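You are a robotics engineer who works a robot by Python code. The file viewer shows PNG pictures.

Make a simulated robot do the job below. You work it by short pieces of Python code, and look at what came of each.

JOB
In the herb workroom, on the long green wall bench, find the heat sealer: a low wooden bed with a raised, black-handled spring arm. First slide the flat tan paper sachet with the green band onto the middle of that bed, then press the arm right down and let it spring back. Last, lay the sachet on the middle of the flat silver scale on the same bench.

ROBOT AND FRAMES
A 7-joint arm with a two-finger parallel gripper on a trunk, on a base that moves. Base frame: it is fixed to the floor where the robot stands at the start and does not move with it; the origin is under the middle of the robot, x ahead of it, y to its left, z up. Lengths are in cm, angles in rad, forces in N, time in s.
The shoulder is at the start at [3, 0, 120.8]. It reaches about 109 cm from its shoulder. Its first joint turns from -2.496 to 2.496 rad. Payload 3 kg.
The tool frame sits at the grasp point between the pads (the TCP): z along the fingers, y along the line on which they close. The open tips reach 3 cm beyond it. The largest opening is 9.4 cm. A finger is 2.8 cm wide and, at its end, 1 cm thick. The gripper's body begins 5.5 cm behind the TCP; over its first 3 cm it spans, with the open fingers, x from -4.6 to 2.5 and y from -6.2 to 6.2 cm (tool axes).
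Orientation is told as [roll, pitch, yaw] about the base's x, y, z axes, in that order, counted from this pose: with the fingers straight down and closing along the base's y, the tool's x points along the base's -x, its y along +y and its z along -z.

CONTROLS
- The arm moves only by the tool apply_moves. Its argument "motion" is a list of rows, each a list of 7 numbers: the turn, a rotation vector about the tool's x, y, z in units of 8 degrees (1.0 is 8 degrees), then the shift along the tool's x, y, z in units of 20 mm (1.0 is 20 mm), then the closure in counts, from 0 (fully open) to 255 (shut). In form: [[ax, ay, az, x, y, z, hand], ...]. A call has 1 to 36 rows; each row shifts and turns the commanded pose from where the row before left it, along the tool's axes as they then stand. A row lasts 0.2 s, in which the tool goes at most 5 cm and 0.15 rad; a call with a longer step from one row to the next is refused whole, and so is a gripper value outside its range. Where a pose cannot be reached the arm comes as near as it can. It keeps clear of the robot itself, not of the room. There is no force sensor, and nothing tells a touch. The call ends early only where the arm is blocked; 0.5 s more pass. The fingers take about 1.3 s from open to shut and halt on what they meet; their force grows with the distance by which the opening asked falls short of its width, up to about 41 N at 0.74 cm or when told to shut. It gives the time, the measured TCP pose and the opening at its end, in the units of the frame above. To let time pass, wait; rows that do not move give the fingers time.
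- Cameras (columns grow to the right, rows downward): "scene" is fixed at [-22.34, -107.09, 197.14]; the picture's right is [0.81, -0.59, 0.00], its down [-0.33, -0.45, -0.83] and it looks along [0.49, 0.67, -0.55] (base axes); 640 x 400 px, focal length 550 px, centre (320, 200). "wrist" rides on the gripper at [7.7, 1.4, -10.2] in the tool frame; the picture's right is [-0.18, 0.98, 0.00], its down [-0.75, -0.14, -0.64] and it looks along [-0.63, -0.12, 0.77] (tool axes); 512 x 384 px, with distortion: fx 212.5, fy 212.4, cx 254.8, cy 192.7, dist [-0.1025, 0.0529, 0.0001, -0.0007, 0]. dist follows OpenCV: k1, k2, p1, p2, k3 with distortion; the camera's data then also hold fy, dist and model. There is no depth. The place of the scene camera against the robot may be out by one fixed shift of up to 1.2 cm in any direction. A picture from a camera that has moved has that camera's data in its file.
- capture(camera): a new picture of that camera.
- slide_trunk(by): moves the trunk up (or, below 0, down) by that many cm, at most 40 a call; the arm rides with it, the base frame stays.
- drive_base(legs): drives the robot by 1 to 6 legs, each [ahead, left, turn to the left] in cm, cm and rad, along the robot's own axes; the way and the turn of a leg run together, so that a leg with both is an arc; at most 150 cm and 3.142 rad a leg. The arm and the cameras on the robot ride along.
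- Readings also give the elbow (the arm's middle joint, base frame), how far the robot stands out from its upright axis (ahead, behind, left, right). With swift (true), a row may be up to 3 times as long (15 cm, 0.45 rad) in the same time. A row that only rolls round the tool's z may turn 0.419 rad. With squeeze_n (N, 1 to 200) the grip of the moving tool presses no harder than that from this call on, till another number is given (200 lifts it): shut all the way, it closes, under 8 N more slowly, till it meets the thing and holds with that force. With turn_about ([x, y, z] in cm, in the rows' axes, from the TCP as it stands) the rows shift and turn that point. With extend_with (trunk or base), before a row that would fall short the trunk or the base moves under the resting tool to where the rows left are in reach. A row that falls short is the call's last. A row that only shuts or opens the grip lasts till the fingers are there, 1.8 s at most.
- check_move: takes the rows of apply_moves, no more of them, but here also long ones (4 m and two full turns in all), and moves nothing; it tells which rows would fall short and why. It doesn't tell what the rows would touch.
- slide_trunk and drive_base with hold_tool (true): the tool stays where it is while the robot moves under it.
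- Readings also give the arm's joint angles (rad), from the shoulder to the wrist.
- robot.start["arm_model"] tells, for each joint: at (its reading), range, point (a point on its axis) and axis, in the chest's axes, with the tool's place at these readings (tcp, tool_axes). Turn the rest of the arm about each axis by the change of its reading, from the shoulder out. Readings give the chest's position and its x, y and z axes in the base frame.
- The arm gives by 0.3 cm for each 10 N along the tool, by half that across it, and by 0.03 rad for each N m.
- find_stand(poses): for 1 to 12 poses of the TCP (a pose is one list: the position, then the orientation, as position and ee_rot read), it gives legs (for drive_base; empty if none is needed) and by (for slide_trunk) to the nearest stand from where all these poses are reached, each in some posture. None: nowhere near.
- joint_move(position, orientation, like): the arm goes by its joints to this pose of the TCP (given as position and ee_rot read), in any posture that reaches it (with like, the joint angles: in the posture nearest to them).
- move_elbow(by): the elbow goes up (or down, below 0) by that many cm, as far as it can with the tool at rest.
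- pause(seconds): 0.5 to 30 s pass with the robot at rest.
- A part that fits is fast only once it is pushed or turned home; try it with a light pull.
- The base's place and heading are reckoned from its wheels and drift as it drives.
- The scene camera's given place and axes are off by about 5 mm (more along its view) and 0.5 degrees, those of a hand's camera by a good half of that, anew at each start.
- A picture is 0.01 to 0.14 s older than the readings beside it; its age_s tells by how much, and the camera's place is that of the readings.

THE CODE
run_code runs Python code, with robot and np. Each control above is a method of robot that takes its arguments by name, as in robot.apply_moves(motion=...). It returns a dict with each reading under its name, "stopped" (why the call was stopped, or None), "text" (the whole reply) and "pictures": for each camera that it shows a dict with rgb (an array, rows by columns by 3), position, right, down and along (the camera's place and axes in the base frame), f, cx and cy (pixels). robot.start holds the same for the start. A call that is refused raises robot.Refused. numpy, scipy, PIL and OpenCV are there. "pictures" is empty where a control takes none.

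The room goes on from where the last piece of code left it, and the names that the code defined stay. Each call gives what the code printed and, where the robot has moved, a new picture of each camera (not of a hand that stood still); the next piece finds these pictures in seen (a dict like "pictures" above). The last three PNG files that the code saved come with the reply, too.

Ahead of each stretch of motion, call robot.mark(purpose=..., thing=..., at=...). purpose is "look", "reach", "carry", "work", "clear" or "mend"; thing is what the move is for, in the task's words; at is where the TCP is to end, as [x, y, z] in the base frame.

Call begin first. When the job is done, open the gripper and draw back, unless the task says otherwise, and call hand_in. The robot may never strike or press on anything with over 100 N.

Request:
begin()

```text
The code runs in /workdir/runs/start0.
clock: 0.0
position: [51.25, 24.71, 131.86]
ee_rot: [-0.002, 0.002, 0.001]
finger_gap: 9.4
joint angles: [-0.517, 0.192, 0.038, 0.323, -0.068, 0.422, 0.494]
elbow: [33.09, 14.81, 166.14]
trunk travel left (down, up): [-30.0, 9.0]
robot x, y, heading: [0.2, 0.06, -0.007]
stands out: [58.0, 28.8, 31.1, 25.9]
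chest position: [0.26, 0.3, 129.25]
chest axes: [[1.0, 0.0, -0.0022], [0.0, 1.0, -0.0021], [0.0022, 0.0021, 1.0]]
at 0 s; pictures: scene, wrist
```

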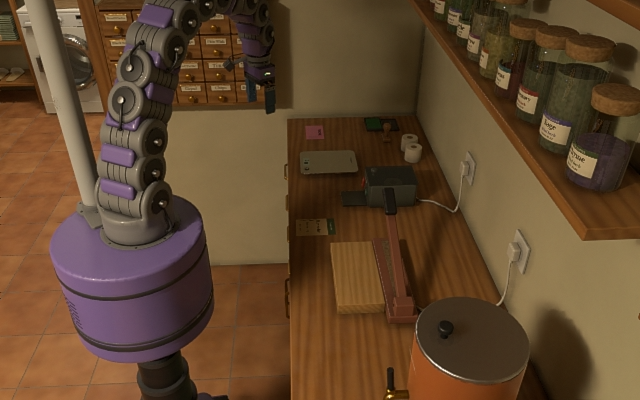

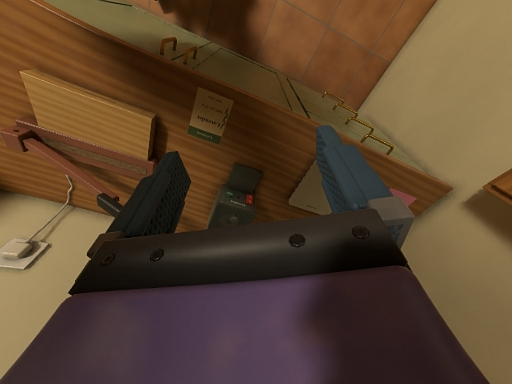

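```python
from PIL import Image
import cv2, json
S=robot.start
print(S.keys())
for k,v in S.items():
    if k not in('pictures','text'): print(k, v)
for c,p in S['pictures'].items():
    print(c,{k:v for k,v in p.items() if k!='rgb'})
def crop(p,box,sc,name):
    im=Image.fromarray(p['rgb']).crop(box)
    im=im.resize((int(im.width*sc),int(im.height*sc)),Image.BICUBIC)
    im.save(name)
crop(S['pictures']['scene'],(270,100,490,340),4.5,'a.png')
crop(S['pictures']['wrist'],(0,40,300,260),4,'b.png')
```

```text
dict_keys(['stopped', 'text', 'clock', 'position', 'ee_rot', 'finger_gap', 'joint angles', 'elbow', 'trunk travel left (down, up)', 'robot x, y, heading', 'stands out', 'chest position', 'chest axes', 'pictures', 'arm_model'])
stopped None
clock 0.0
position [51.25, 24.71, 131.86]
ee_rot [-0.002, 0.002, 0.001]
finger_gap 9.4
joint angles [-0.517, 0.192, 0.038, 0.323, -0.068, 0.422, 0.494]
elbow [33.09, 14.81, 166.14]
trunk travel left (down, up) [-30.0, 9.0]
robot x, y, heading [0.2, 0.06, -0.007]
stands out [58.0, 28.8, 31.1, 25.9]
chest position [0.26, 0.3, 129.25]
chest axes [[1.0, 0.0, -0.0022], [0.0, 1.0, -0.0021], [0.0022, 0.0021, 1.0]]
arm_model {'at': [-0.51662, 0.19181, 0.03857, 0.32376, -0.06737, 0.42307, 0.4941], 'range': [[-2.46091, 2.46091], [-0.41888, 0.64577], [-0.62832, 0.62832], [-0.29671, 0.64577], [-2.86234, 2.86234], [-0.68068, 0.68068], [-3.00197, 3.00197]], 'point': [[2.73, -0.25, -8.41], [6.04, 1.61, 13.12], [12.59, 5.02, 24.58], [32.76, 14.47, 37.03], [38.5, 17.56, 35.03], [50.61, 24.11, 22.54], [50.63, 24.13, 16.54]], 'axis': [[0.0022, 0.0021, -1.0], [-1.4819, 2.6084, 0.0021], [1.4612, 0.831, -1.0836], [-1.8246, 3.55, 0.2621], [0.8414, 0.4541, -0.2931], [-1.4239, 2.6405, 0.0033], [0.003, 0.0029, -1.0]], 'slides': [False, False, False, False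, False, False, False], 'tcp': [50.67, 24.17, 3.04], 'tool_axes': [[-1.0, -0.0004, -0.003], [-0.0004, 1.0, 0.0029], [0.003, 0.0029, -1.0]]}
scene {'position': array([ -22.34, -107.09,  197.14]), 'right': array([ 0.8065, -0.5912,  0.    ]), 'down': array([-0.3276, -0.4469, -0.8324]), 'along': array([ 0.4922,  0.6714, -0.5541]), 'f': 549.5, 'cx': 320.0, 'cy': 200.0, 'age_s': 0.079}
wrist {'position': array([ 43.27,  26.16, 141.97]), 'right': array([1.843e-01, 9.829e-01, 5.000e-04]), 'down': array([ 0.754 , -0.1417,  0.6414]), 'along': array([ 0.6305, -0.1179, -0.7672]), 'f': 212.5, 'cx': 254.8, 'cy': 192.7, 'fy': 212.4, 'dist': array([-1.025e-01,  5.290e-02,  1.000e-04, -7.000e-04,  0.000e+00]), 'model': 'radial', 'age_s': 0.093}
at 0 s; pictures: a.png, b.png
```

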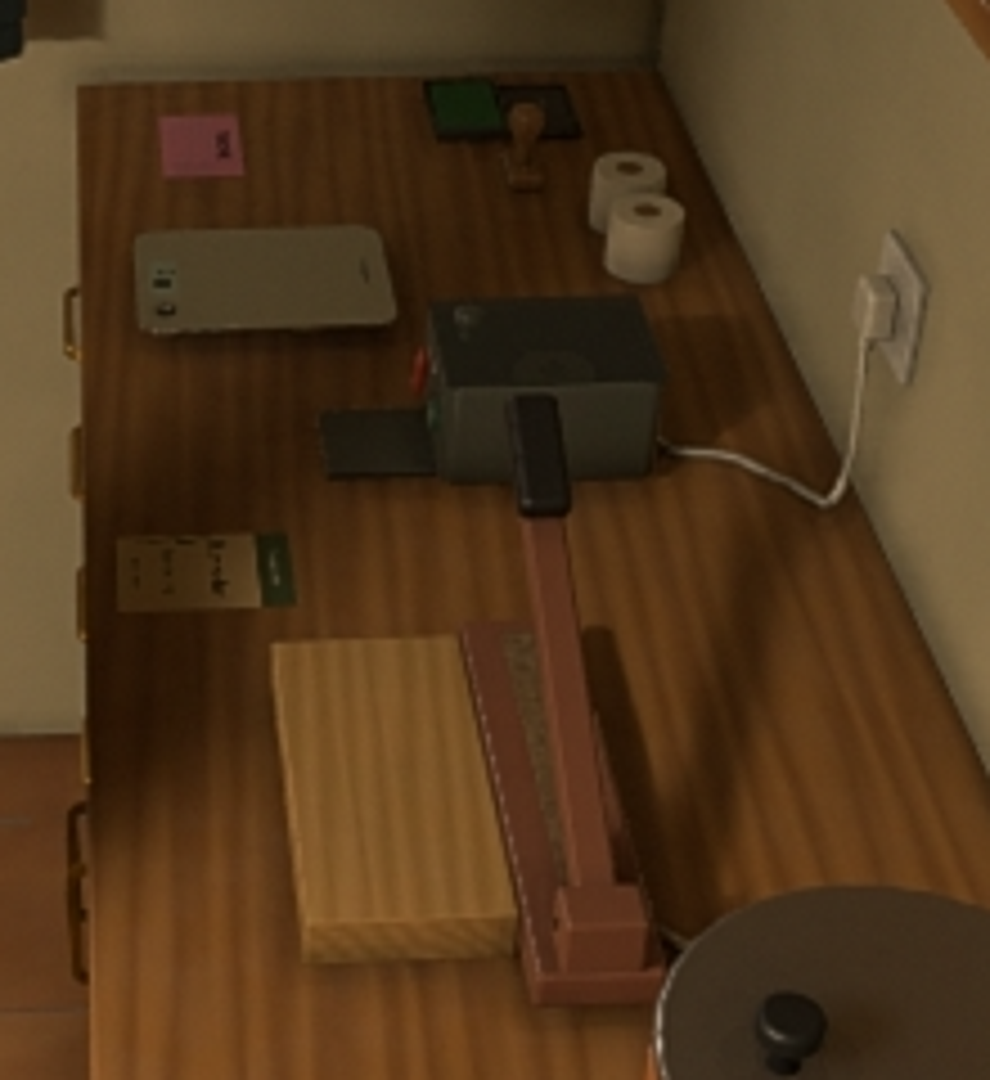

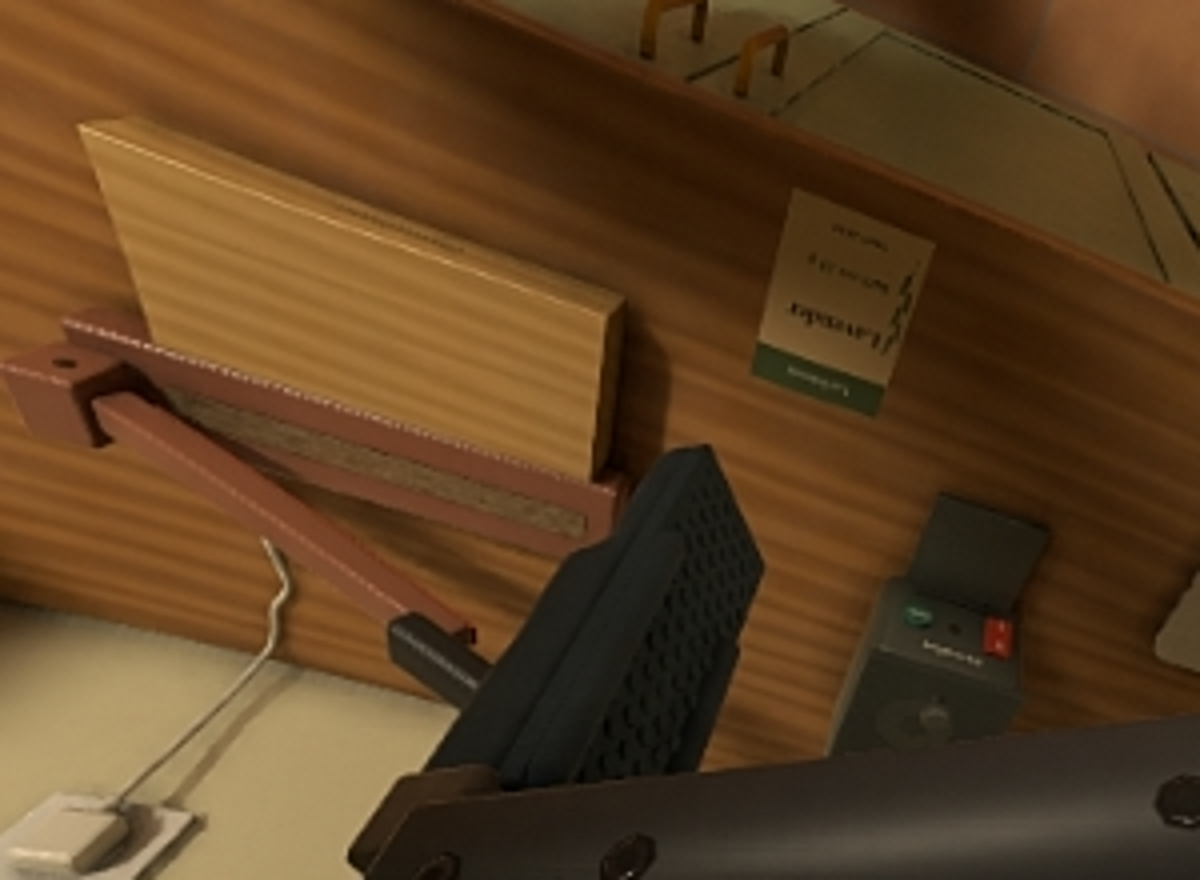

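```python
from scipy.spatial.transform import Rotation as Rot
def ray(p,uv):
    u,v=uv
    if 'dist' in p:
        K=np.array([[p['f'],0,p['cx']],[0,p['fy'],p['cy']],[0,0,1]])
        n=cv2.undistortPointsIter(np.array([[[u,v]]],float),K,np.array(p['dist']),None,None,(3,100,1e-10))[0,0]
    else:
        n=[(u-p['cx'])/p['f'],(v-p['cy'])/p['f']]
    d=n[0]*np.array(p['right'])+n[1]*np.array(p['down'])+np.array(p['along'])
    return np.array(p['position'],float),d/np.linalg.norm(d)
def proj(p,X):
    X=np.atleast_2d(np.array(X,float))-p['position']
    c=np.stack([X@p['right'],X@p['down'],X@p['along']],1)
    x,y=c[:,0]/c[:,2],c[:,1]/c[:,2]
    if 'dist' in p:
        k1,k2,p1,p2,k3=p['dist'];r2=x*x+y*y
        f=1+k1*r2+k2*r2*r2+k3*r2**3
        x,y=x*f+2*p1*x*y+p2*(r2+2*x*x),y*f+p1*(r2+2*y*y)+2*p2*x*y
        return np.stack([p['f']*x+p['cx'],p['fy']*y+p['cy']],1)
    return np.stack([p['f']*x+p['cx'],p['f']*y+p['cy']],1)
def tri(*obs):
    A=np.zeros((3,3));b=np.zeros(3);rs=[ray(p,uv) for p,uv in obs]
    for o,d in rs:
        M=np.eye(3)-np.outer(d,d);A+=M;b+=M@o
    X=np.linalg.solve(A,b)
    return X.round(2),[round(float(np.linalg.norm(np.cross(X-o,d))),2) for o,d in rs]
def onz(p,uv,z):
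    o,d=ray(p,uv);return (o+d*(z-o[2])/d[2]).round(2)
sc0=S['pictures']['scene'];w0=S['pictures']['wrist']
A=lambda x,y:(270+x/4.5-0.5,100+y/4.5-0.5)
B=lambda x,y:(x/4-0.5,40+y/4-0.5)
pairs={'sach front-near':((119,612),(793,187)),'sach front-far':((117,537),(936,243)),'sach back-far':((287,531),(877,417)),'sach back-near':((297,605),(751,373)),
'bed front near':((301,920),(79,126)),'bed front far':((272,645),(606,313)),'bed back far':((458,636),(590,481)),'bed front near bottom':((305,960),(133,116)),
'tray far front':((320,412),(1050,528)),'tray near front':((327,476),(940,492)),'handle start':((520,518),(390,625))}
for k,(a,b) in pairs.items(): print(k,tri((sc0,A(*a)),(w0,B(*b))))
crop(w0,(256,80,512,272),4,'b.png')
crop(sc0,(285,205,345,245),16,'a.png')
crop(w0,(175,75,245,155),12,'c.png')
```

```text
sach front-near (array([53.28, 10.76, 90.03]), [1.06, 1.06])
sach front-far (array([58.01, 18.09, 90.27]), [1.15, 1.15])
sach back-far (array([68.68, 11.32, 89.9 ]), [1.25, 1.25])
sach back-near (array([63.96,  3.94, 89.72]), [1.2, 1.2])
bed front near (array([ 43.16, -23.68,  92.97]), [0.93, 0.93])
bed front far (array([57.27, -1.9 , 92.99]), [1.16, 1.16])
bed back far (array([68.  , -8.78, 92.89]), [1.23, 1.23])
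bed front near bottom (array([ 43.17, -23.88,  89.75]), [1.1, 1.1])
tray far front (array([79.63, 21.48, 90.69]), [1.45, 1.45])
tray near front (array([74.87, 14.3 , 90.64]), [1.23, 1.23])
handle start (array([ 67.23, -15.21, 106.94]), [0.76, 0.76])
at 0 s; pictures: b.png, a.png, c.png
```

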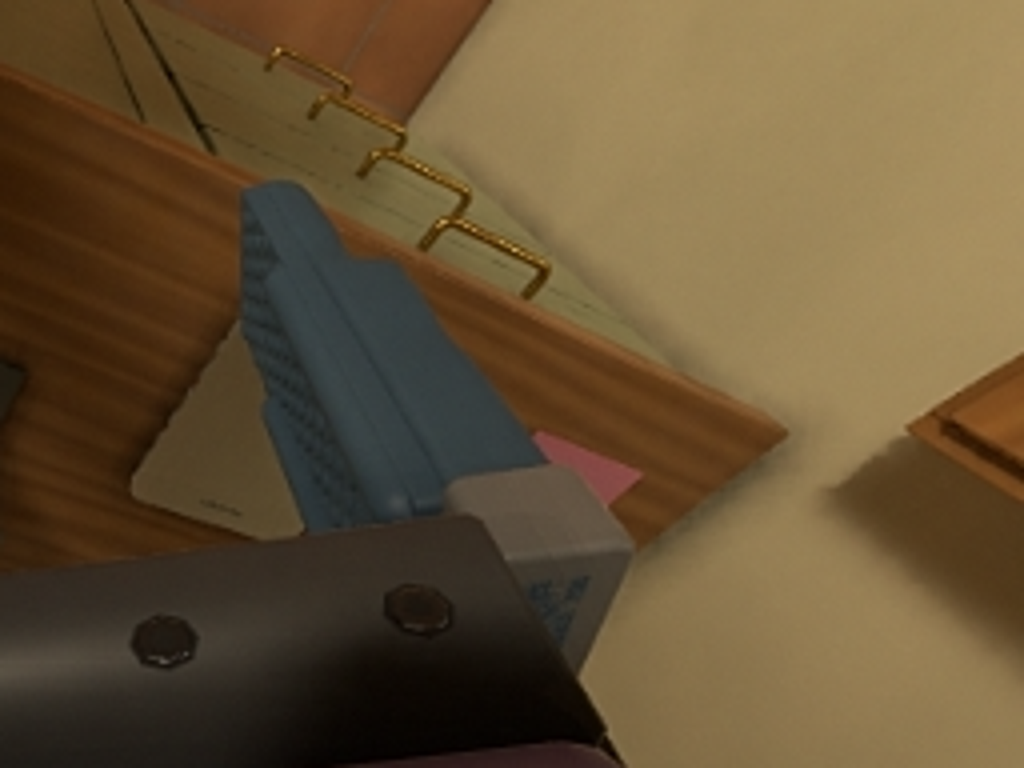

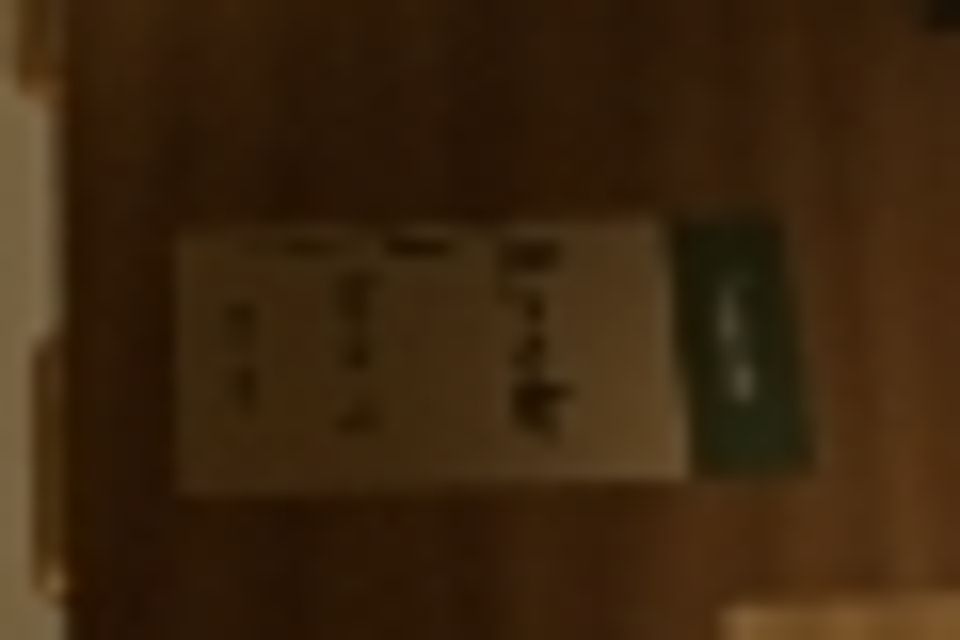

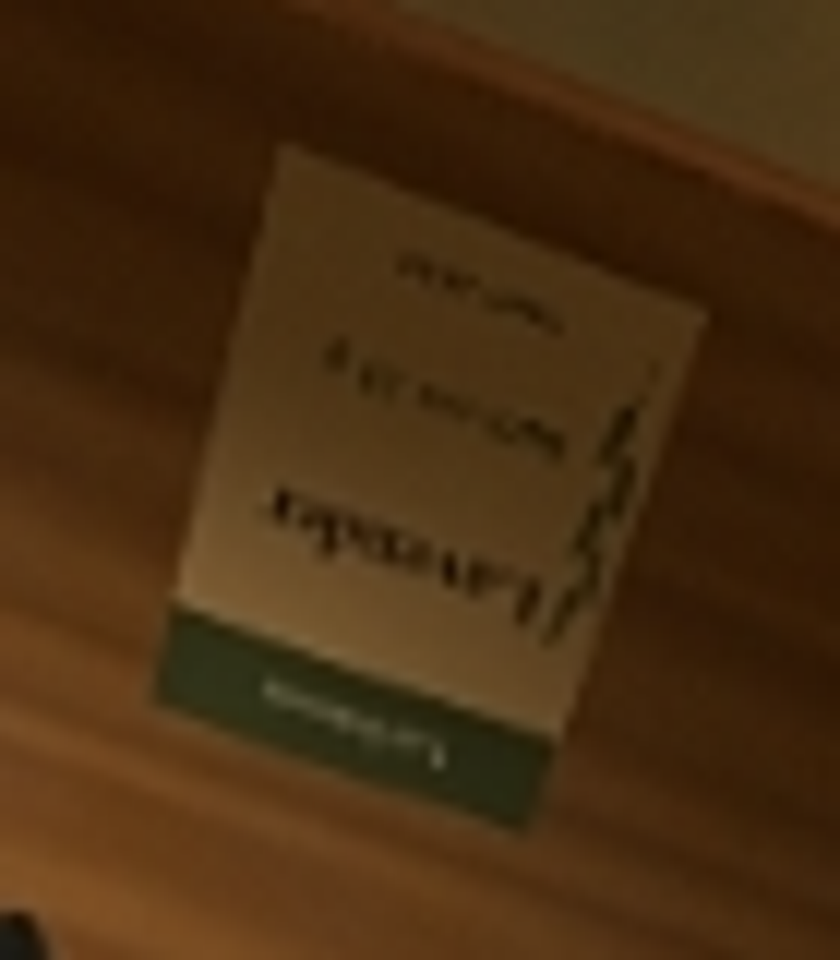

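```python
for k,(a,b) in pairs.items():
    z=90 if k.startswith('sach') or 'bottom' in k or 'tray' in k else 93
    print(k,onz(w0,B(*b),z),onz(sc0,A(*a),z))
C=lambda x,y:(175+x/12-0.5,75+y/12-0.5)
cs=np.array([onz(w0,C(*q),90) for q in [(280,142),(711,314),(526,833),(147,700)]])
print(cs,[np.linalg.norm(cs[i]-cs[(i+1)%4]).round(2) for i in range(4)],cs.mean(0))
B2=lambda x,y:(256+x/4-0.5,80+y/4-0.5)
e1=onz(w0,B(450,3),90);e2=onz(w0,B2(788,432),90);print('edge',e1,e2,np.arctan2(*(e2-e1)[1::-1])-np.pi/2)
e1s=onz(sc0,A(90,1070),90);e2s=onz(sc0,A(78,87),90);print('edge',e1s,e2s,np.arctan2(*(e2s-e1s)[1::-1])-np.pi/2)
th=-0.57
U=np.array([np.cos(th),np.sin(th),0]);V=np.array([-np.sin(th),np.cos(th),0]);Z=np.array([0,0,1.])
def uv(X): X=np.array(X);return np.array([X@U,X@V,X[2]]).round(2)
def W(u,v,z): return u*U+v*V+z*Z
print('edge',uv(e1),uv(e2),uv(e1s),uv(e2s))
print('sachet',[uv(c) for c in cs])
print('scale',[uv(onz(sc0,A(*q),91.5)) for q in [(135,333),(134,231),(378,224),(398,324)]])
print('scale corner',tri((sc0,A(395,322)),(w0,B2(133,495))))
print('handle end',uv(onz(sc0,A(535,398),113)))
R0=np.diag([-1.,1,-1])
def Rof(e): return Rot.from_euler('xyz',e).as_matrix()@R0
def Eof(R): return Rot.from_matrix(R@R0).as_euler('xyz')
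for nm,P in dict(s=W(45.4,42,93),bed=W(55.6,16,96),h=W(65,30,112),h2=W(65,34,99),sc=W(52,82,95)).items():
    print(nm,P.round(1),robot.find_stand(poses=[list(P)+[0,0,th]])['text'])
```

```text
sach front-near [52.29 11.2  90.  ] [54.46 10.72 90.  ]
sach front-far [56.96 18.49 90.  ] [59.49 18.4  90.  ]
sach back-far [67.31 11.81 90.  ] [70.16 11.54 90.  ]
sach back-near [62.63  4.59 90.  ] [65.19  3.87 90.  ]
bed front near [ 42.33 -23.06  93.  ] [ 44.15 -23.78  93.  ]
bed front far [56.14 -1.31 93.  ] [58.63 -1.79 93.  ]
bed back far [66.62 -8.   93.  ] [69.49 -8.52 93.  ]
bed front near bottom [ 42.2  -22.97  90.  ] [ 44.2  -24.18  90.  ]
tray far front [78.37 21.76 90.  ] [82.27 23.03 90.  ]
tray near front [73.85 14.55 90.  ] [77.08 15.52 90.  ]
handle start [ 75.51 -30.75  93.  ] [82.29 -0.55 93.  ]
[[52.31 11.21 90.  ]
 [57.07 18.52 90.  ]
 [67.33 11.69 90.  ]
 [62.62  4.45 90.  ]] [np.float64(8.72), np.float64(12.33), np.float64(8.64), np.float64(12.33)] [59.8325 11.4675 90.    ]
edge [40.44 -3.09 90.  ] [95.8  82.56 90.  ] -0.5738060432852519
edge [ 29.06 -23.78  90.  ] [99.9  85.02 90.  ] -0.5771501839481789
edge [35.71 19.22 90.  ] [ 36.1 121.2  90. ] [37.3  -4.34 90.  ] [ 38.23 125.49  90.  ]
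sachet [array([37.99, 37.67, 90.  ]), array([38.05, 46.39, 90.  ]), array([50.38, 46.18, 90.  ]), array([50.32, 37.54, 90.  ])]
scale [array([42.38, 74.52, 91.5 ]), array([42.85, 92.21, 91.5 ]), array([64.68, 92.14, 91.5 ]), array([64.37, 74.61, 91.5 ])]
scale corner (array([93.39, 28.35, 90.87]), [1.19, 1.19])
handle end [ 66.79  28.93 113.  ]
s [60.9 10.9 93. ] legs: []
by: 0.0
bed [ 55.4 -16.5  96. ] legs: []
by: 0.0
h [ 70.9  -9.8 112. ] legs: []
by: 0.0
h2 [73.1 -6.5 99. ] legs: []
by: 0.0
sc [88. 41. 95.] legs: [[15.0, 30.0, 0.0]]
by: 0.0
at 0 s; pictures: scene, wrist
```

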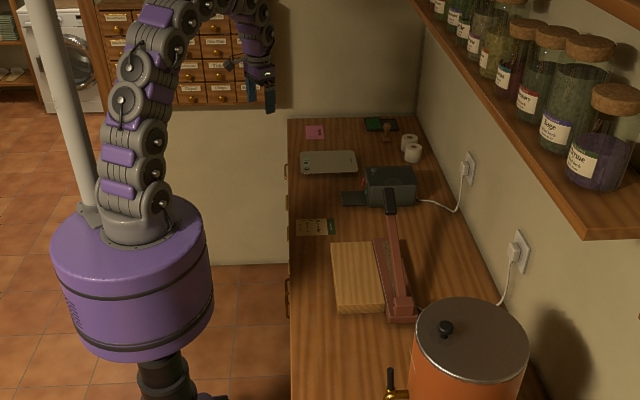

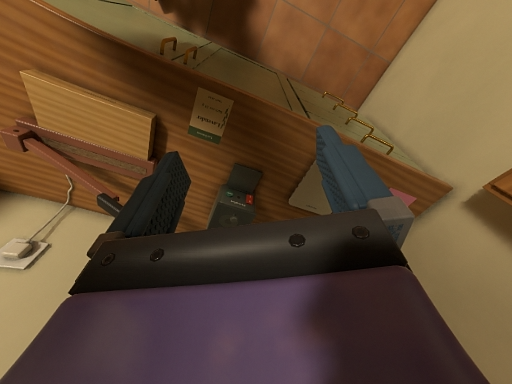

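```python
from scipy.interpolate import CubicSpline, PchipInterpolator
st={'P':np.array(S['position'],float),'R':Rof(S['ee_rot']),'g':0,'last':S}
LOG=[]
def plan(wps,step=3.5,astep=0.1,nmin=2,ease=True,g=None,P0=None,Ra=None):
    # wps: list of (P,R or None); smooth path through them -> rows
    P0=st['P'] if P0 is None else P0; Ra=st['R'] if Ra is None else Ra
    Ps=[P0];Rs=[Ra]
    for P,R in wps: Ps.append(np.array(P,float));Rs.append(Rs[-1] if R is None else R)
    rv=[Rot.from_matrix(Ra.T@R).as_rotvec() for R in Rs]
    d=[max(np.linalg.norm(Ps[i+1]-Ps[i])/step,np.linalg.norm(rv[i+1]-rv[i])/astep,1e-3) for i in range(len(Ps)-1)]
    s=np.r_[0,np.cumsum(d)]
    f=PchipInterpolator(s,np.c_[np.array(Ps),np.array(rv)])
    n=max(nmin,int(np.ceil(s[-1]*(1.3 if ease else 1))))
    t=np.arange(1,n+1)/n
    if ease: t=0.45*t+0.55*(3*t*t-2*t**3)
    rows=[];P,R=P0,Ra
    g1=st['g'] if g is None else g
    for i,q in enumerate(f(t*s[-1])):
        Pn=q[:3];Rn=Ra@Rot.from_rotvec(q[3:]).as_matrix()
        gi=st['g']+(g1-st['g'])*(i+1)/n
        rows.append([float(x) for x in list(Rot.from_matrix(R.T@Rn).as_rotvec()/np.radians(8))+list(R.T@(Pn-P)/2)]+[int(round(gi))])
        P,R=Pn,Rn
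    return rows,P,R,g1
def rep(r):
    e=Rot.from_matrix(st['R'].T@Rof(r['ee_rot'])).as_rotvec()
    print('t',r['clock'],'stopped',r['stopped'],'pos',r['position'],'uvz',uv(r['position']),'cmd',uv(st['P']),'rot',r['ee_rot'],'err',e.round(3),'gap',r['finger_gap'])
    print('   q',r['joint angles'],'elbow',r['elbow'],'trunk',r['trunk travel left (down, up)'],'base',r['robot x, y, heading'])
def run(rows,P,R,g1,**kw):
    r=robot.apply_moves(motion=rows,**kw)
    st.update(P=P,R=R,g=g1,last=r);LOG.append(r);rep(r)
    return r
def go(wps,kw={},**k): return run(*plan(wps,**k),**kw)
def chk(wps,**k):
    rows=plan(wps,**k)[0];print(len(rows),robot.check_move(motion=rows)['text'])
Rd=Rof([0,0,th])
chk([(W(41,42.6,107),Rd),(W(44.2,42,93),Rd)])
robot.mark(purpose='reach',thing='tan paper sachet with the green band',at=[float(x) for x in W(44.2,42,93)])
r=go([(W(41,42.6,107),Rd)])
print(r['text'],r['pictures'].keys())
```

```text
16 every row is in reach
t 3.5 stopped None pos [57.52, 13.67, 107.11] uvz [ 41.05  42.55 107.11] cmd [ 41.   42.6 107. ] rot [0.001, 0.003, -0.569] err [-0.001  0.003 -0.001] gap 9.4
   q [-0.272, 0.33, 0.03, 0.363, -0.049, 0.232, 0.827] elbow [44.57, 10.23, 149.53] trunk [-30.0, 9.0] base [0.2, 0.06, -0.007]
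clock: 3.5
position: [57.52, 13.67, 107.11]
ee_rot: [0.001, 0.003, -0.569]
finger_gap: 9.4
joint angles: [-0.272, 0.33, 0.03, 0.363, -0.049, 0.232, 0.827]
elbow: [44.57, 10.23, 149.53]
joints allow a turn about the tool's z of: [2.269, -3.84]
trunk travel left (down, up): [-30.0, 9.0]
robot x, y, heading: [0.2, 0.06, -0.007]
stands out: [63.5, 28.8, 25.9, 25.9]
chest position: [0.44, 0.15, 129.36]
chest axes: [[1.0, 0.0, -0.0027], [0.0, 1.0, -0.0015], [0.0027, 0.0015, 1.0]] dict_keys([])
at 3 s; pictures: scene, wrist
```

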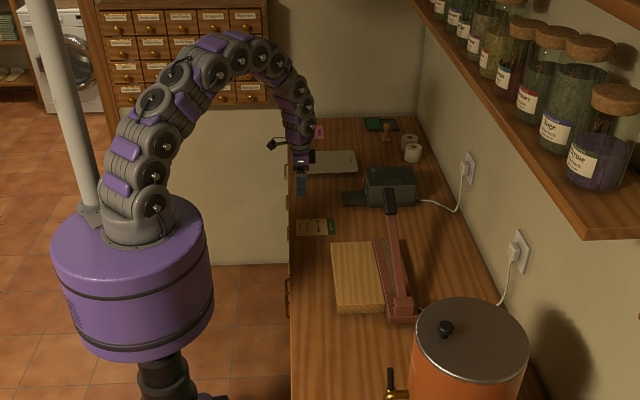

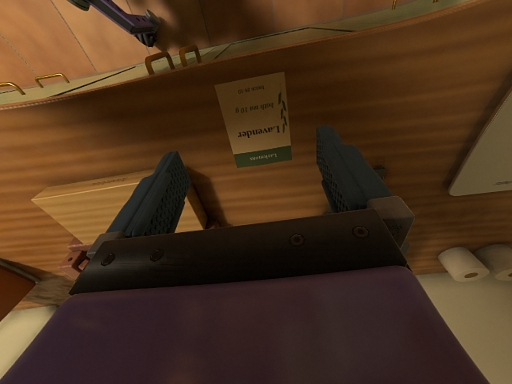

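```python
w1=seen['wrist'];sc1=seen['scene']
print({k:v for k,v in w1.items() if k!='rgb'})
crop(w1,(200,55,310,180),8,'a.png')
crop(w1,(300,110,420,230),8,'b.png')
crop(w1,(90,135,210,255),8,'c.png')
```

```text
{'position': array([ 51.75,  18.87, 117.26]), 'right': array([ 0.6843,  0.7291, -0.0008]), 'down': array([ 0.5605, -0.5253,  0.6402]), 'along': array([ 0.4664, -0.4386, -0.7682]), 'f': 212.5, 'cx': 254.8, 'cy': 192.7, 'fy': 212.4, 'dist': array([-1.025e-01,  5.290e-02,  1.000e-04, -7.000e-04,  0.000e+00]), 'model': 'radial', 'age_s': 0.071}
at 3 s; pictures: a.png, b.png, c.png
```

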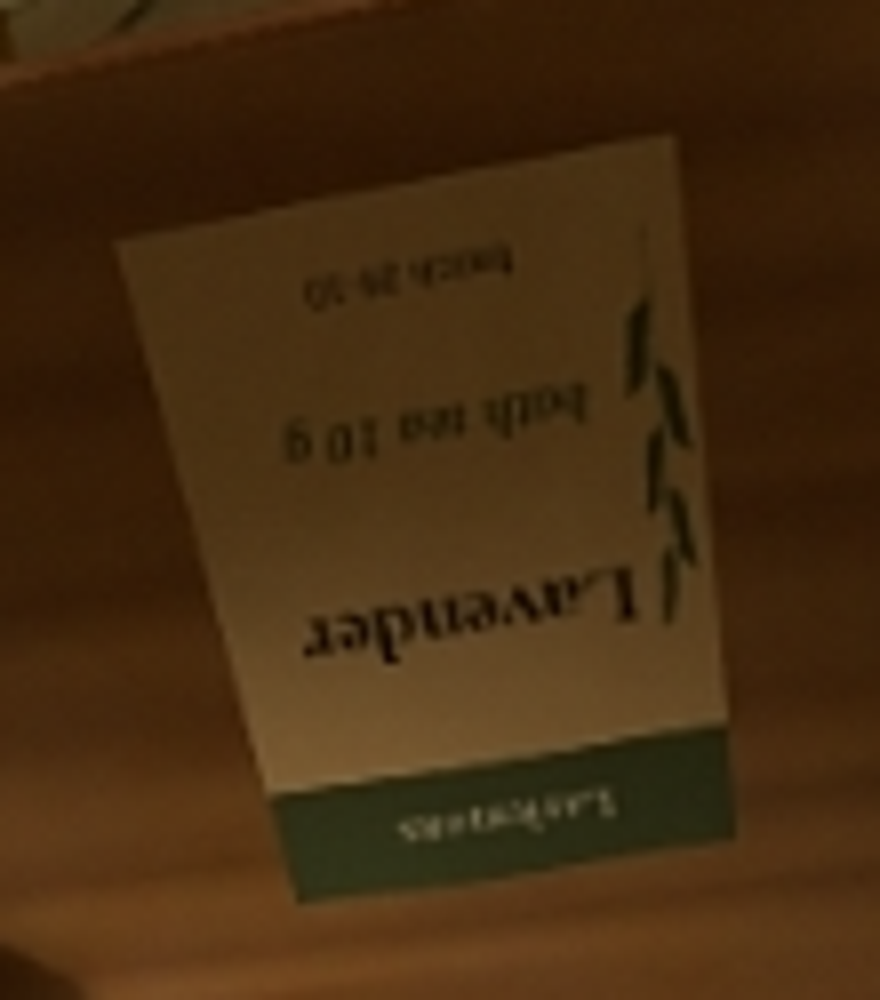

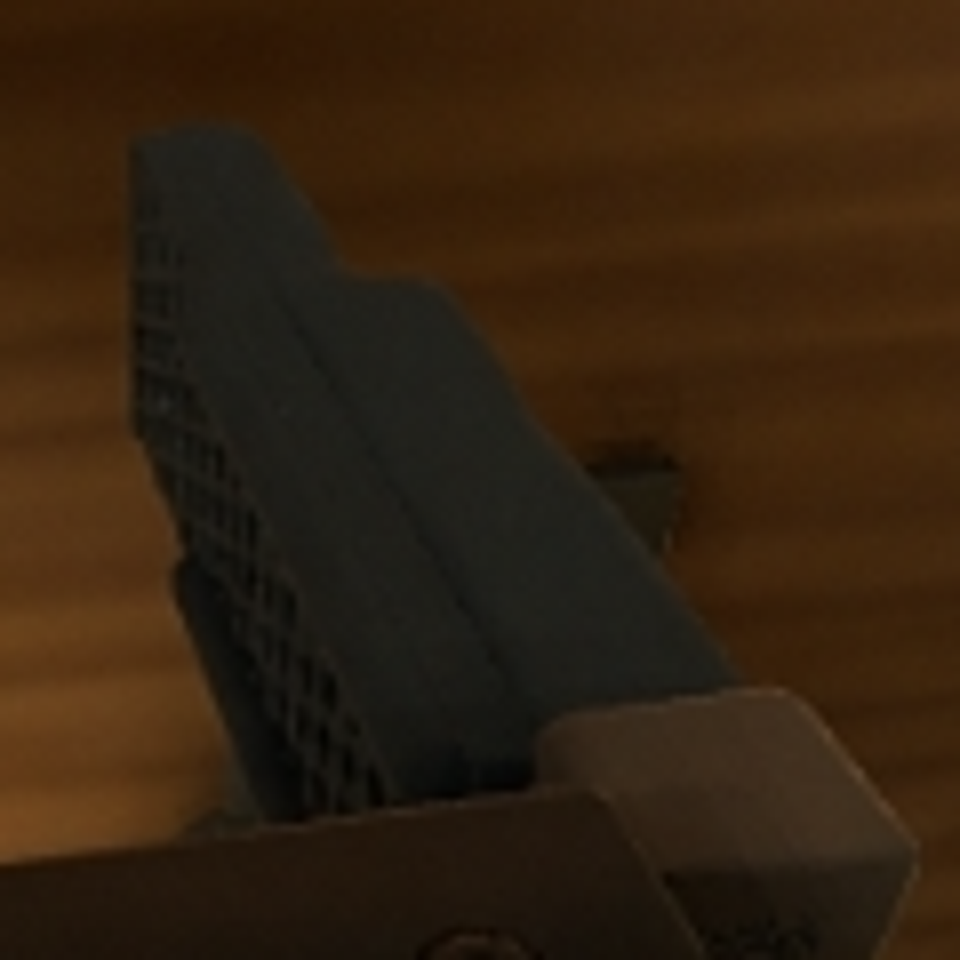

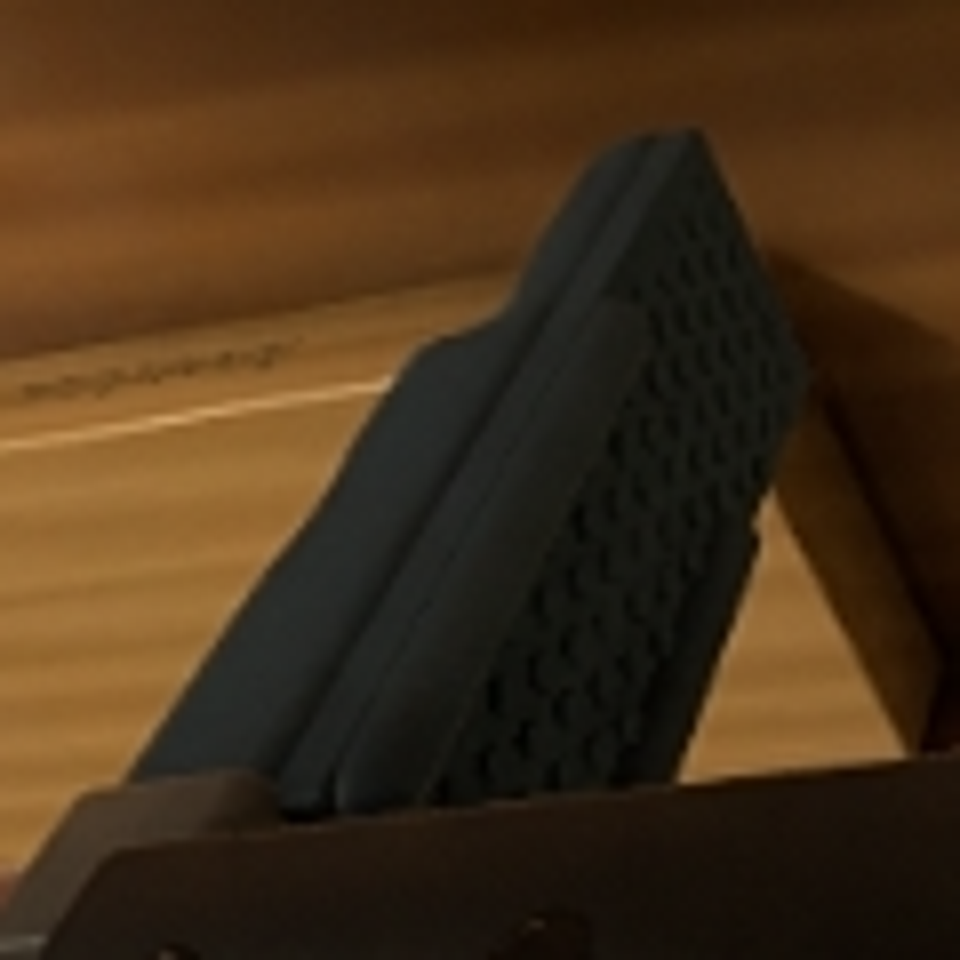

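```python
def cr(x0,y0,s): return lambda x,y:(x0+x/s-0.5,y0+y/s-0.5)
D=cr(200,55,8)
c1=[D(114,241),D(677,133),D(738,837),D(298,906)]
c0=[C(*q) for q in [(280,142),(711,314),(526,833),(147,700)]]
for a,b in zip(c0,c1):
    X,e=tri((w0,a),(w1,b));print(uv(X),e,uv(onz(w1,b,90)))
# finger tips in the tool frame
r=st['last'];Pm=np.array(r['position']);Rm=Rof(r['ee_rot'])
def totool(p,px,ax,val,Pm=Pm,Rm=Rm):
    o,d=ray(p,px);o=Rm.T@(o-Pm);d=Rm.T@d
    return (o+d*(val-o[ax])/d[ax]).round(2)
Fb=cr(300,110,8);Fc=cr(90,135,8)
for px in [Fb(133,140),Fb(133,432),Fc(700,130),Fc(808,368)]:
    print(totool(w1,px,2,3.0), totool(w1,px,1,4.7*np.sign(px[0]-255)))
print('cam in tool',Rm.T@(w1['position']-Pm))
print('bed front near',tri((w0,B(79,126)),(w1,(31.5,199.5))))
print('edge',[uv(onz(w1,q,90)) for q in [D(0,88),D(380,8)]])
```

```text
[38.78 37.29 87.34] [0.03, 0.03] [38.29 37.89 90.  ]
[38.72 46.47 87.87] [0.05, 0.05] [38.36 46.31 90.  ]
[50.34 46.19 90.03] [0.03, 0.03] [50.34 46.21 90.  ]
[51.4  37.35 88.17] [0.12, 0.12] [50.35 37.84 90.  ]
[1.62 4.18 3.  ] [0.53 4.7  5.35]
[-1.21  4.15  3.  ] [-2.9  4.7  5.5]
[ 1.65 -5.42  3.  ] [ 2.29 -4.7   1.6 ]
[-1.   -5.43  3.  ] [-0.05 -4.7   1.57]
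cam in tool [  7.69300271   1.2819977  -10.12568966]
bed front near (array([ 42.37, -24.89,  91.25]), [0.09, 0.09])
edge [array([35.98, 36.9 , 90.  ]), array([36.03, 42.42, 90.  ])]
at 3 s; pictures: none, as the robot has not moved
```

```python
r=go([(W(45.0,42.6,96.5),Rd)],step=3)
```

```text
t 4.9 stopped None pos [60.81, 11.5, 96.67] uvz [44.99 42.5  96.67] cmd [45.  42.6 96.5] rot [0.001, 0.003, -0.569] err [-0.001  0.003 -0.001] gap 9.4
   q [-0.255, 0.429, 0.052, 0.3, -0.044, 0.216, 0.759] elbow [48.86, 9.02, 139.57] trunk [-30.0, 9.0] base [0.21, 0.06, -0.007]
at 5 s; pictures: scene, wrist
```

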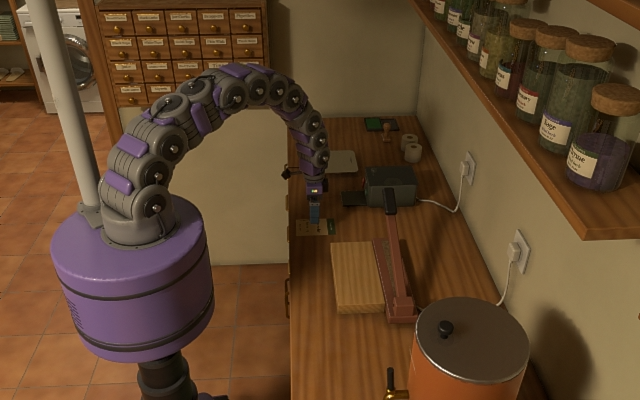

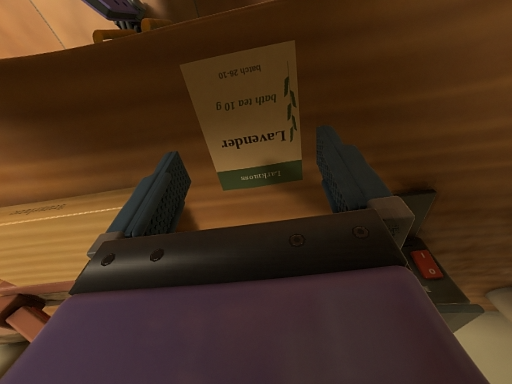

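```python
w2=seen['wrist'];sc2=seen['scene'];r2=st['last']
im=Image.fromarray(np.clip(w2['rgb'].astype(float)*2,0,255).astype(np.uint8)).crop((165,25,325,205)).resize((960,1080),Image.BICUBIC);im.save('a.png')
crop(sc2,(285,175,345,245),14,'b.png')
from scipy.ndimage import map_coordinates, gaussian_filter
def refine_quad(p,cs,z=89,w=2.5,segs=None):
    # subpixel edges -> corners (lines fitted on the plane z)
    img=p['rgb'].astype(float)
    Xs=[]
    for c in cs:
        o,d=ray(p,c);Xs.append(o+d*(z-o[2])/d[2])
    L=[]
    for i in range(4):
        a,b=Xs[i],Xs[(i+1)%4];pts=[]
        for t in np.linspace(0.08,0.92,40):
            q=proj(p,a+(b-a)*t)[0];q2=proj(p,a+(b-a)*(t+0.01))[0]
            n=(q2-q)[::-1]*[1,-1];n/=np.linalg.norm(n)
            s=np.linspace(-w,w,41);xy=q[None]+s[:,None]*n
            pr=np.stack([map_coordinates(img[...,k],[xy[:,1],xy[:,0]],order=1) for k in range(3)],1)
            dv=pr[-4:].mean(0)-pr[:4].mean(0)
            if np.linalg.norm(dv)<12: continue
            f=(pr-pr[:4].mean(0))@dv/(dv@dv)
            s0=w-f.mean()*2*w*41/40*40/41
            o,d=ray(p,q+s0*n);pts.append((o+d*(z-o[2])/d[2])[:2])
        pts=np.array(pts)
        for it in range(3):
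            m=pts.mean(0);nn=np.linalg.svd(pts-m)[2][1];e=(pts-m)@nn
            if it<2: pts=pts[np.abs(e)<2*e.std()]
        L.append((nn,nn@m))
    out=[]
    for i in range(4):
        (n1,d1),(n2,d2)=L[i-1],L[i]
        out.append(np.r_[np.linalg.solve([n1,n2],[d1,d2]),z])
    return proj(p,out)
c2=[(179.5,65),(294.5,40),(302.5,179.5),(222,190.5)]
Q=[]
for p,c in [(w0,c0),(w1,c1),(w2,c2)]:
    q=refine_quad(p,refine_quad(p,c));Q.append(q);print(q.round(2).tolist())
    for z in (88,89,90):
        X=np.array([onz(p,k,z) for k in q]);print('  ',z,[float(np.linalg.norm(X[i]-X[(i+1)%4]).round(2)) for i in range(4)],uv(X.mean(0)))
```

```text
[[197.79, 86.11], [233.6, 100.77], [218.41, 144.09], [186.94, 133.11]]
   88 [9.06, 12.81, 8.93, 12.9] [45.05 41.82 88.  ]
   89 [8.89, 12.58, 8.76, 12.67] [44.63 41.89 89.  ]
   90 [8.72, 12.34, 8.6, 12.44] [44.21 41.96 90.  ]
[[213.74, 84.65], [283.84, 71.12], [291.6, 159.51], [236.78, 167.93]]
   88 [9.0, 12.93, 8.97, 12.99] [45.16 41.92 88.  ]
   89 [8.7, 12.49, 8.65, 12.53] [44.76 41.99 89.  ]
   90 [8.4, 12.05, 8.35, 12.09] [44.36 42.05 90.  ]
[[178.69, 64.38], [294.46, 39.48], [302.22, 179.69], [222.91, 190.94]]
   88 [9.04, 13.06, 9.0, 13.07] [45.05 41.87 88.  ]
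   89 [8.56, 12.35, 8.52, 12.36] [44.62 41.97 89.  ]
   90 [8.07, 11.66, 8.05, 11.67] [44.2  42.07 90.  ]
at 5 s; pictures: a.png, b.png
```

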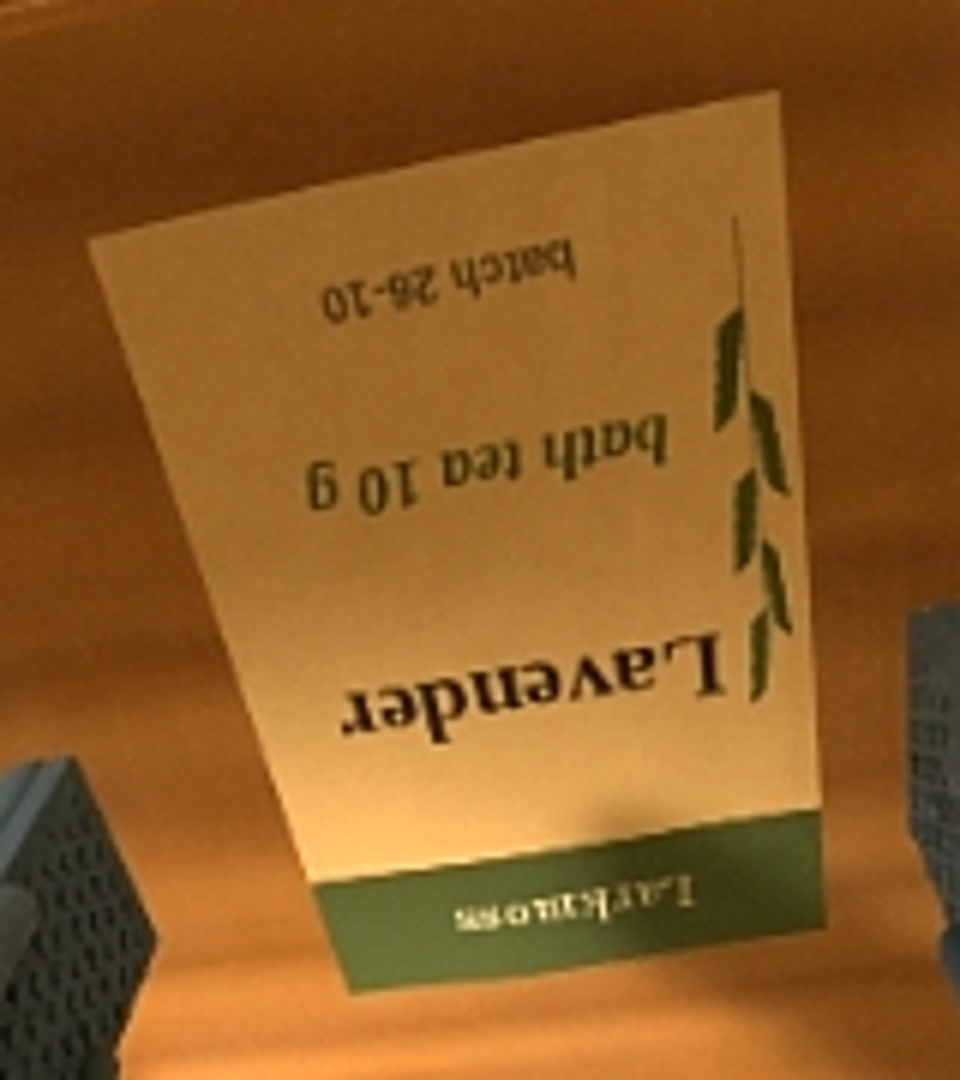

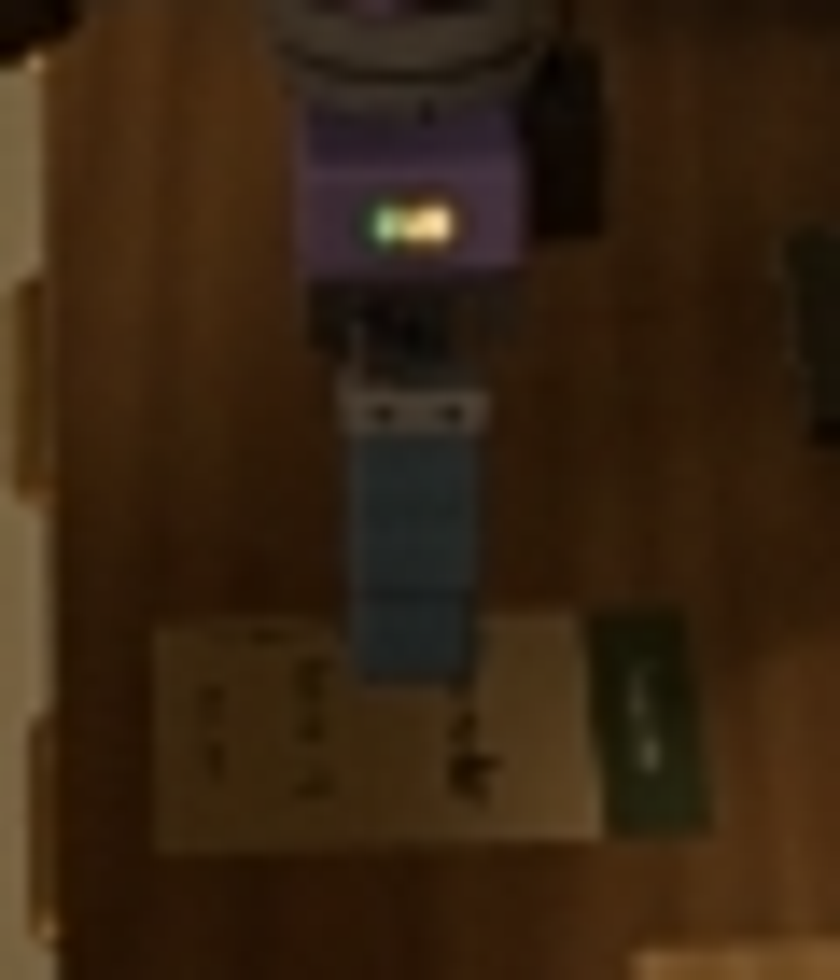

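```python
X=np.array([onz(w2,k,88.1) for k in Q[2]]);print([uv(x) for x in X])
for i,j in [(0,3),(1,2)]:
    d=X[j]-X[i];print('long',np.arctan2(d[1],d[0]))
for i,j in [(0,1),(3,2)]:
    d=X[j]-X[i];print('short',np.arctan2(d[1],d[0])-np.pi/2)
def bright(p,box,s,name,k=2):
    im=Image.fromarray(np.clip(p['rgb'].astype(float)*k,0,255).astype(np.uint8)).crop(box);im.resize((int(im.width*s),int(im.height*s)),Image.BICUBIC).save(name)
bright(w2,(155,140,205,200),16,'a.png',3)
bright(w2,(300,115,350,175),16,'b.png',3)
```

```text
[array([38.48, 37.44, 88.1 ]), array([38.53, 46.42, 88.1 ]), array([51.52, 46.32, 88.1 ]), array([51.48, 37.36, 88.1 ])]
long -0.5760526815751462
long -0.5781822531515732
short -0.5753489579482569
short -0.5746906964253269
at 5 s; pictures: a.png, b.png
```

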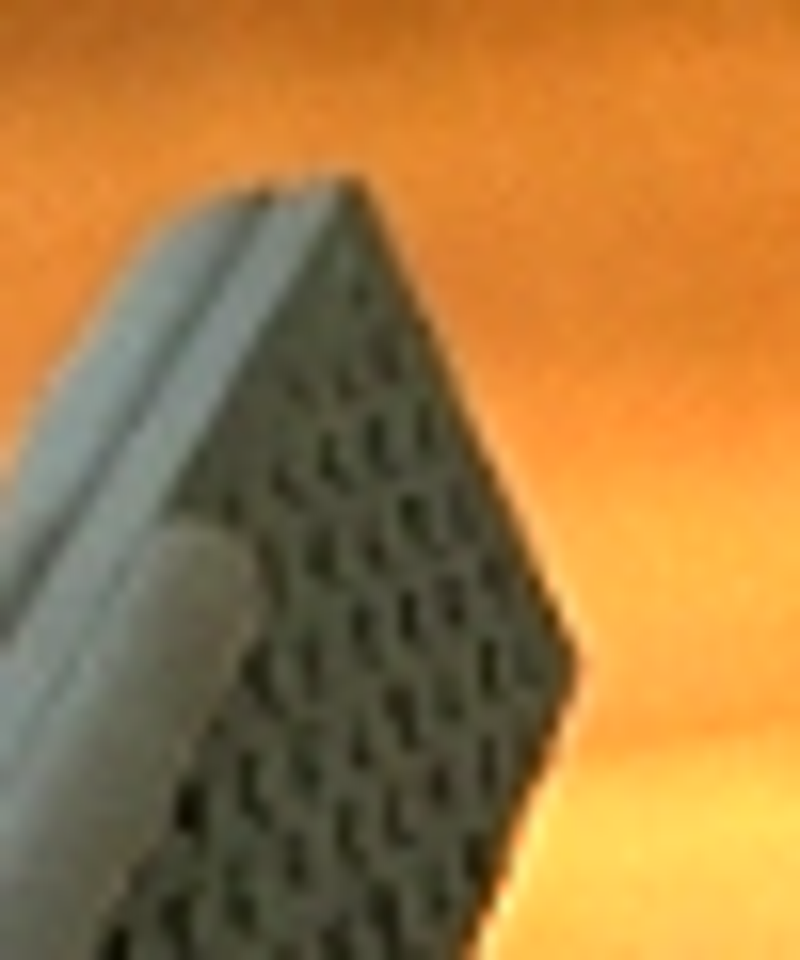

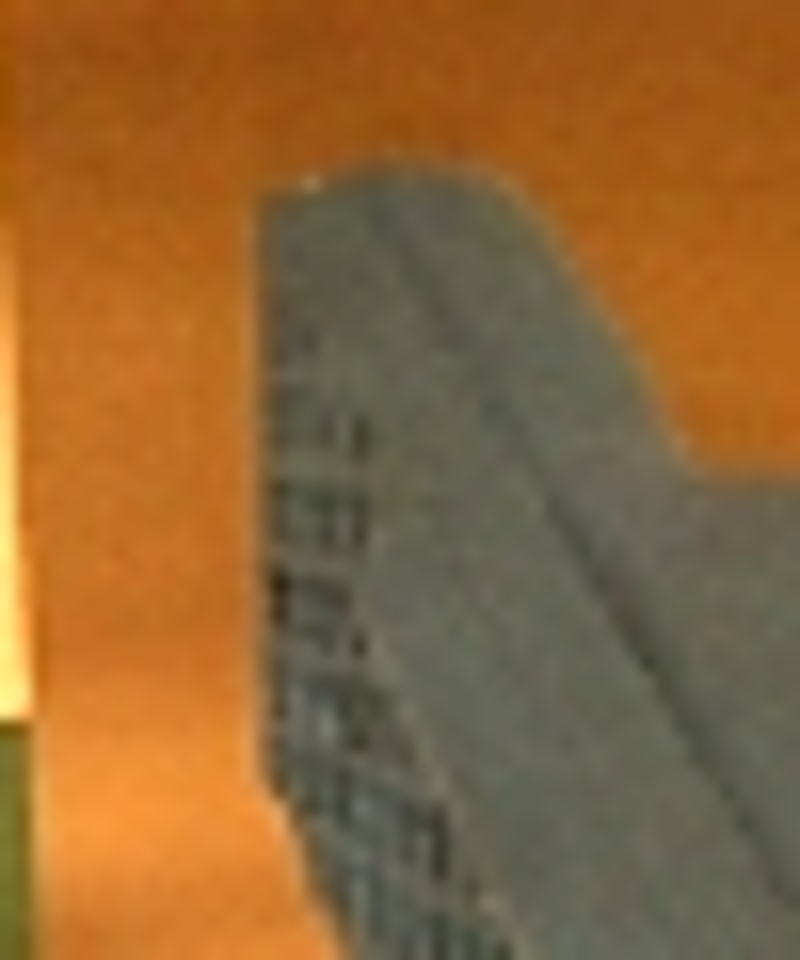

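```python
Fl=cr(155,140,16);Fr=cr(300,115,16)
tips=[Fl(358,175),Fl(586,665),Fr(252,195),Fr(256,775)]
Pm=np.array(r2['position']);Rm=Rof(r2['ee_rot'])
T=np.array([totool(w2,px,2,3.0,Pm,Rm) for px in tips]);print(T,T.mean(0))
Rd=Rof([0,-0.002,-0.576])
r=go([(W(45.2,42.6,91.6),Rd)],step=1.6)
```

```text
[[ 1.93 -5.4   3.  ]
 [-0.79 -5.39  3.  ]
 [ 1.91  4.09  3.  ]
 [-0.88  4.07  3.  ]] [ 0.5425 -0.6575  3.    ]
t 6.3 stopped None pos [60.77, 11.39, 91.76] uvz [45.02 42.38 91.76] cmd [45.2 42.6 91.6] rot [0.0, -0.001, -0.579] err [0.    0.001 0.003] gap 9.4
   q [-0.258, 0.469, 0.054, 0.281, -0.031, 0.202, 0.754] elbow [49.48, 9.12, 135.3] trunk [-30.0, 9.0] base [0.2, 0.06, -0.007]
at 6 s; pictures: scene, wrist
```

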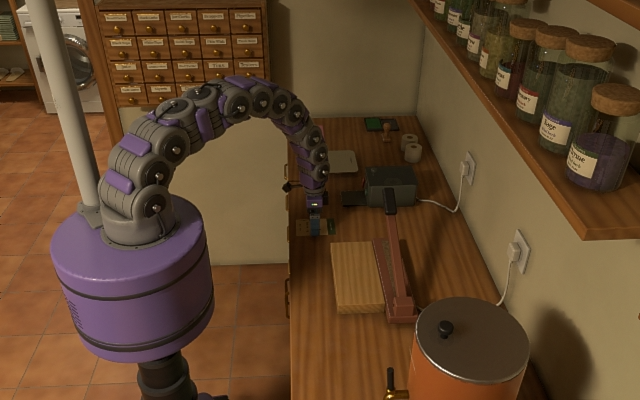

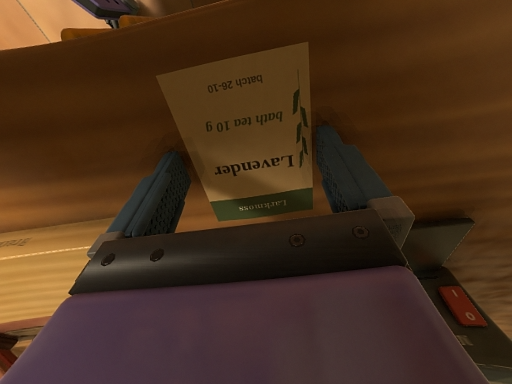

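```python
w3=seen['wrist'];r3=st['last']
bright(w3,(145,30,345,230),5,'a.png',2)
c3=[(156.5,75),(308.5,41.5),(313,208),(219,221)]
q=refine_quad(w3,refine_quad(w3,c3,z=88.1),z=88.1);print(q.round(2))
Pm=np.array(r3['position']);Rm=Rof(r3['ee_rot'])
for zt in (3.3,3.5,3.7):
    X=np.array([totool(w3,k,2,zt,Pm,Rm) for k in q]);print(zt,X.tolist(),[float(np.linalg.norm(X[i]-X[(i+1)%4]).round(2)) for i in range(4)],X.mean(0))
T=np.array([totool(w3,px,2,3.0,Pm,Rm) for px in tips]);print(T,T.mean(0))
print(uv(w3['position']),uv(w2['position']))
for i in range(4): print(uv(tri((w1,Q[1][i]),(w2,Q[2][i]),(w3,q[i]))[0]))
```

```text
[[154.95  75.37]
 [307.82  41.16]
 [312.4  208.99]
 [218.22 221.82]]
3.3 [[6.42, -4.51, 3.3], [6.44, 4.2, 3.3], [-6.08, 4.2, 3.3], [-6.15, -4.45, 3.3]] [8.71, 12.52, 8.65, 12.57] [ 0.1575 -0.14    3.3   ]
3.5 [[6.4, -4.6, 3.5], [6.42, 4.23, 3.5], [-6.29, 4.24, 3.5], [-6.36, -4.54, 3.5]] [8.83, 12.71, 8.78, 12.76] [ 0.0425 -0.1675  3.5   ]
3.7 [[6.38, -4.69, 3.7], [6.41, 4.27, 3.7], [-6.49, 4.28, 3.7], [-6.57, -4.63, 3.7]] [8.96, 12.9, 8.91, 12.95] [-0.0675 -0.1925  3.7   ]
[[ 1.71 -5.05  3.  ]
 [-1.   -5.03  3.  ]
 [ 1.69  4.43  3.  ]
 [-1.1   4.42  3.  ]] [ 0.325  -0.3075  3.    ]
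[ 37.34  44.01 101.81] [ 37.09  43.74 106.74]
[38.65 37.32 87.38]
[38.42 46.28 89.86]
[51.55 46.43 88.1 ]
[51.84 37.36 87.7 ]
at 6 s; pictures: a.png
```

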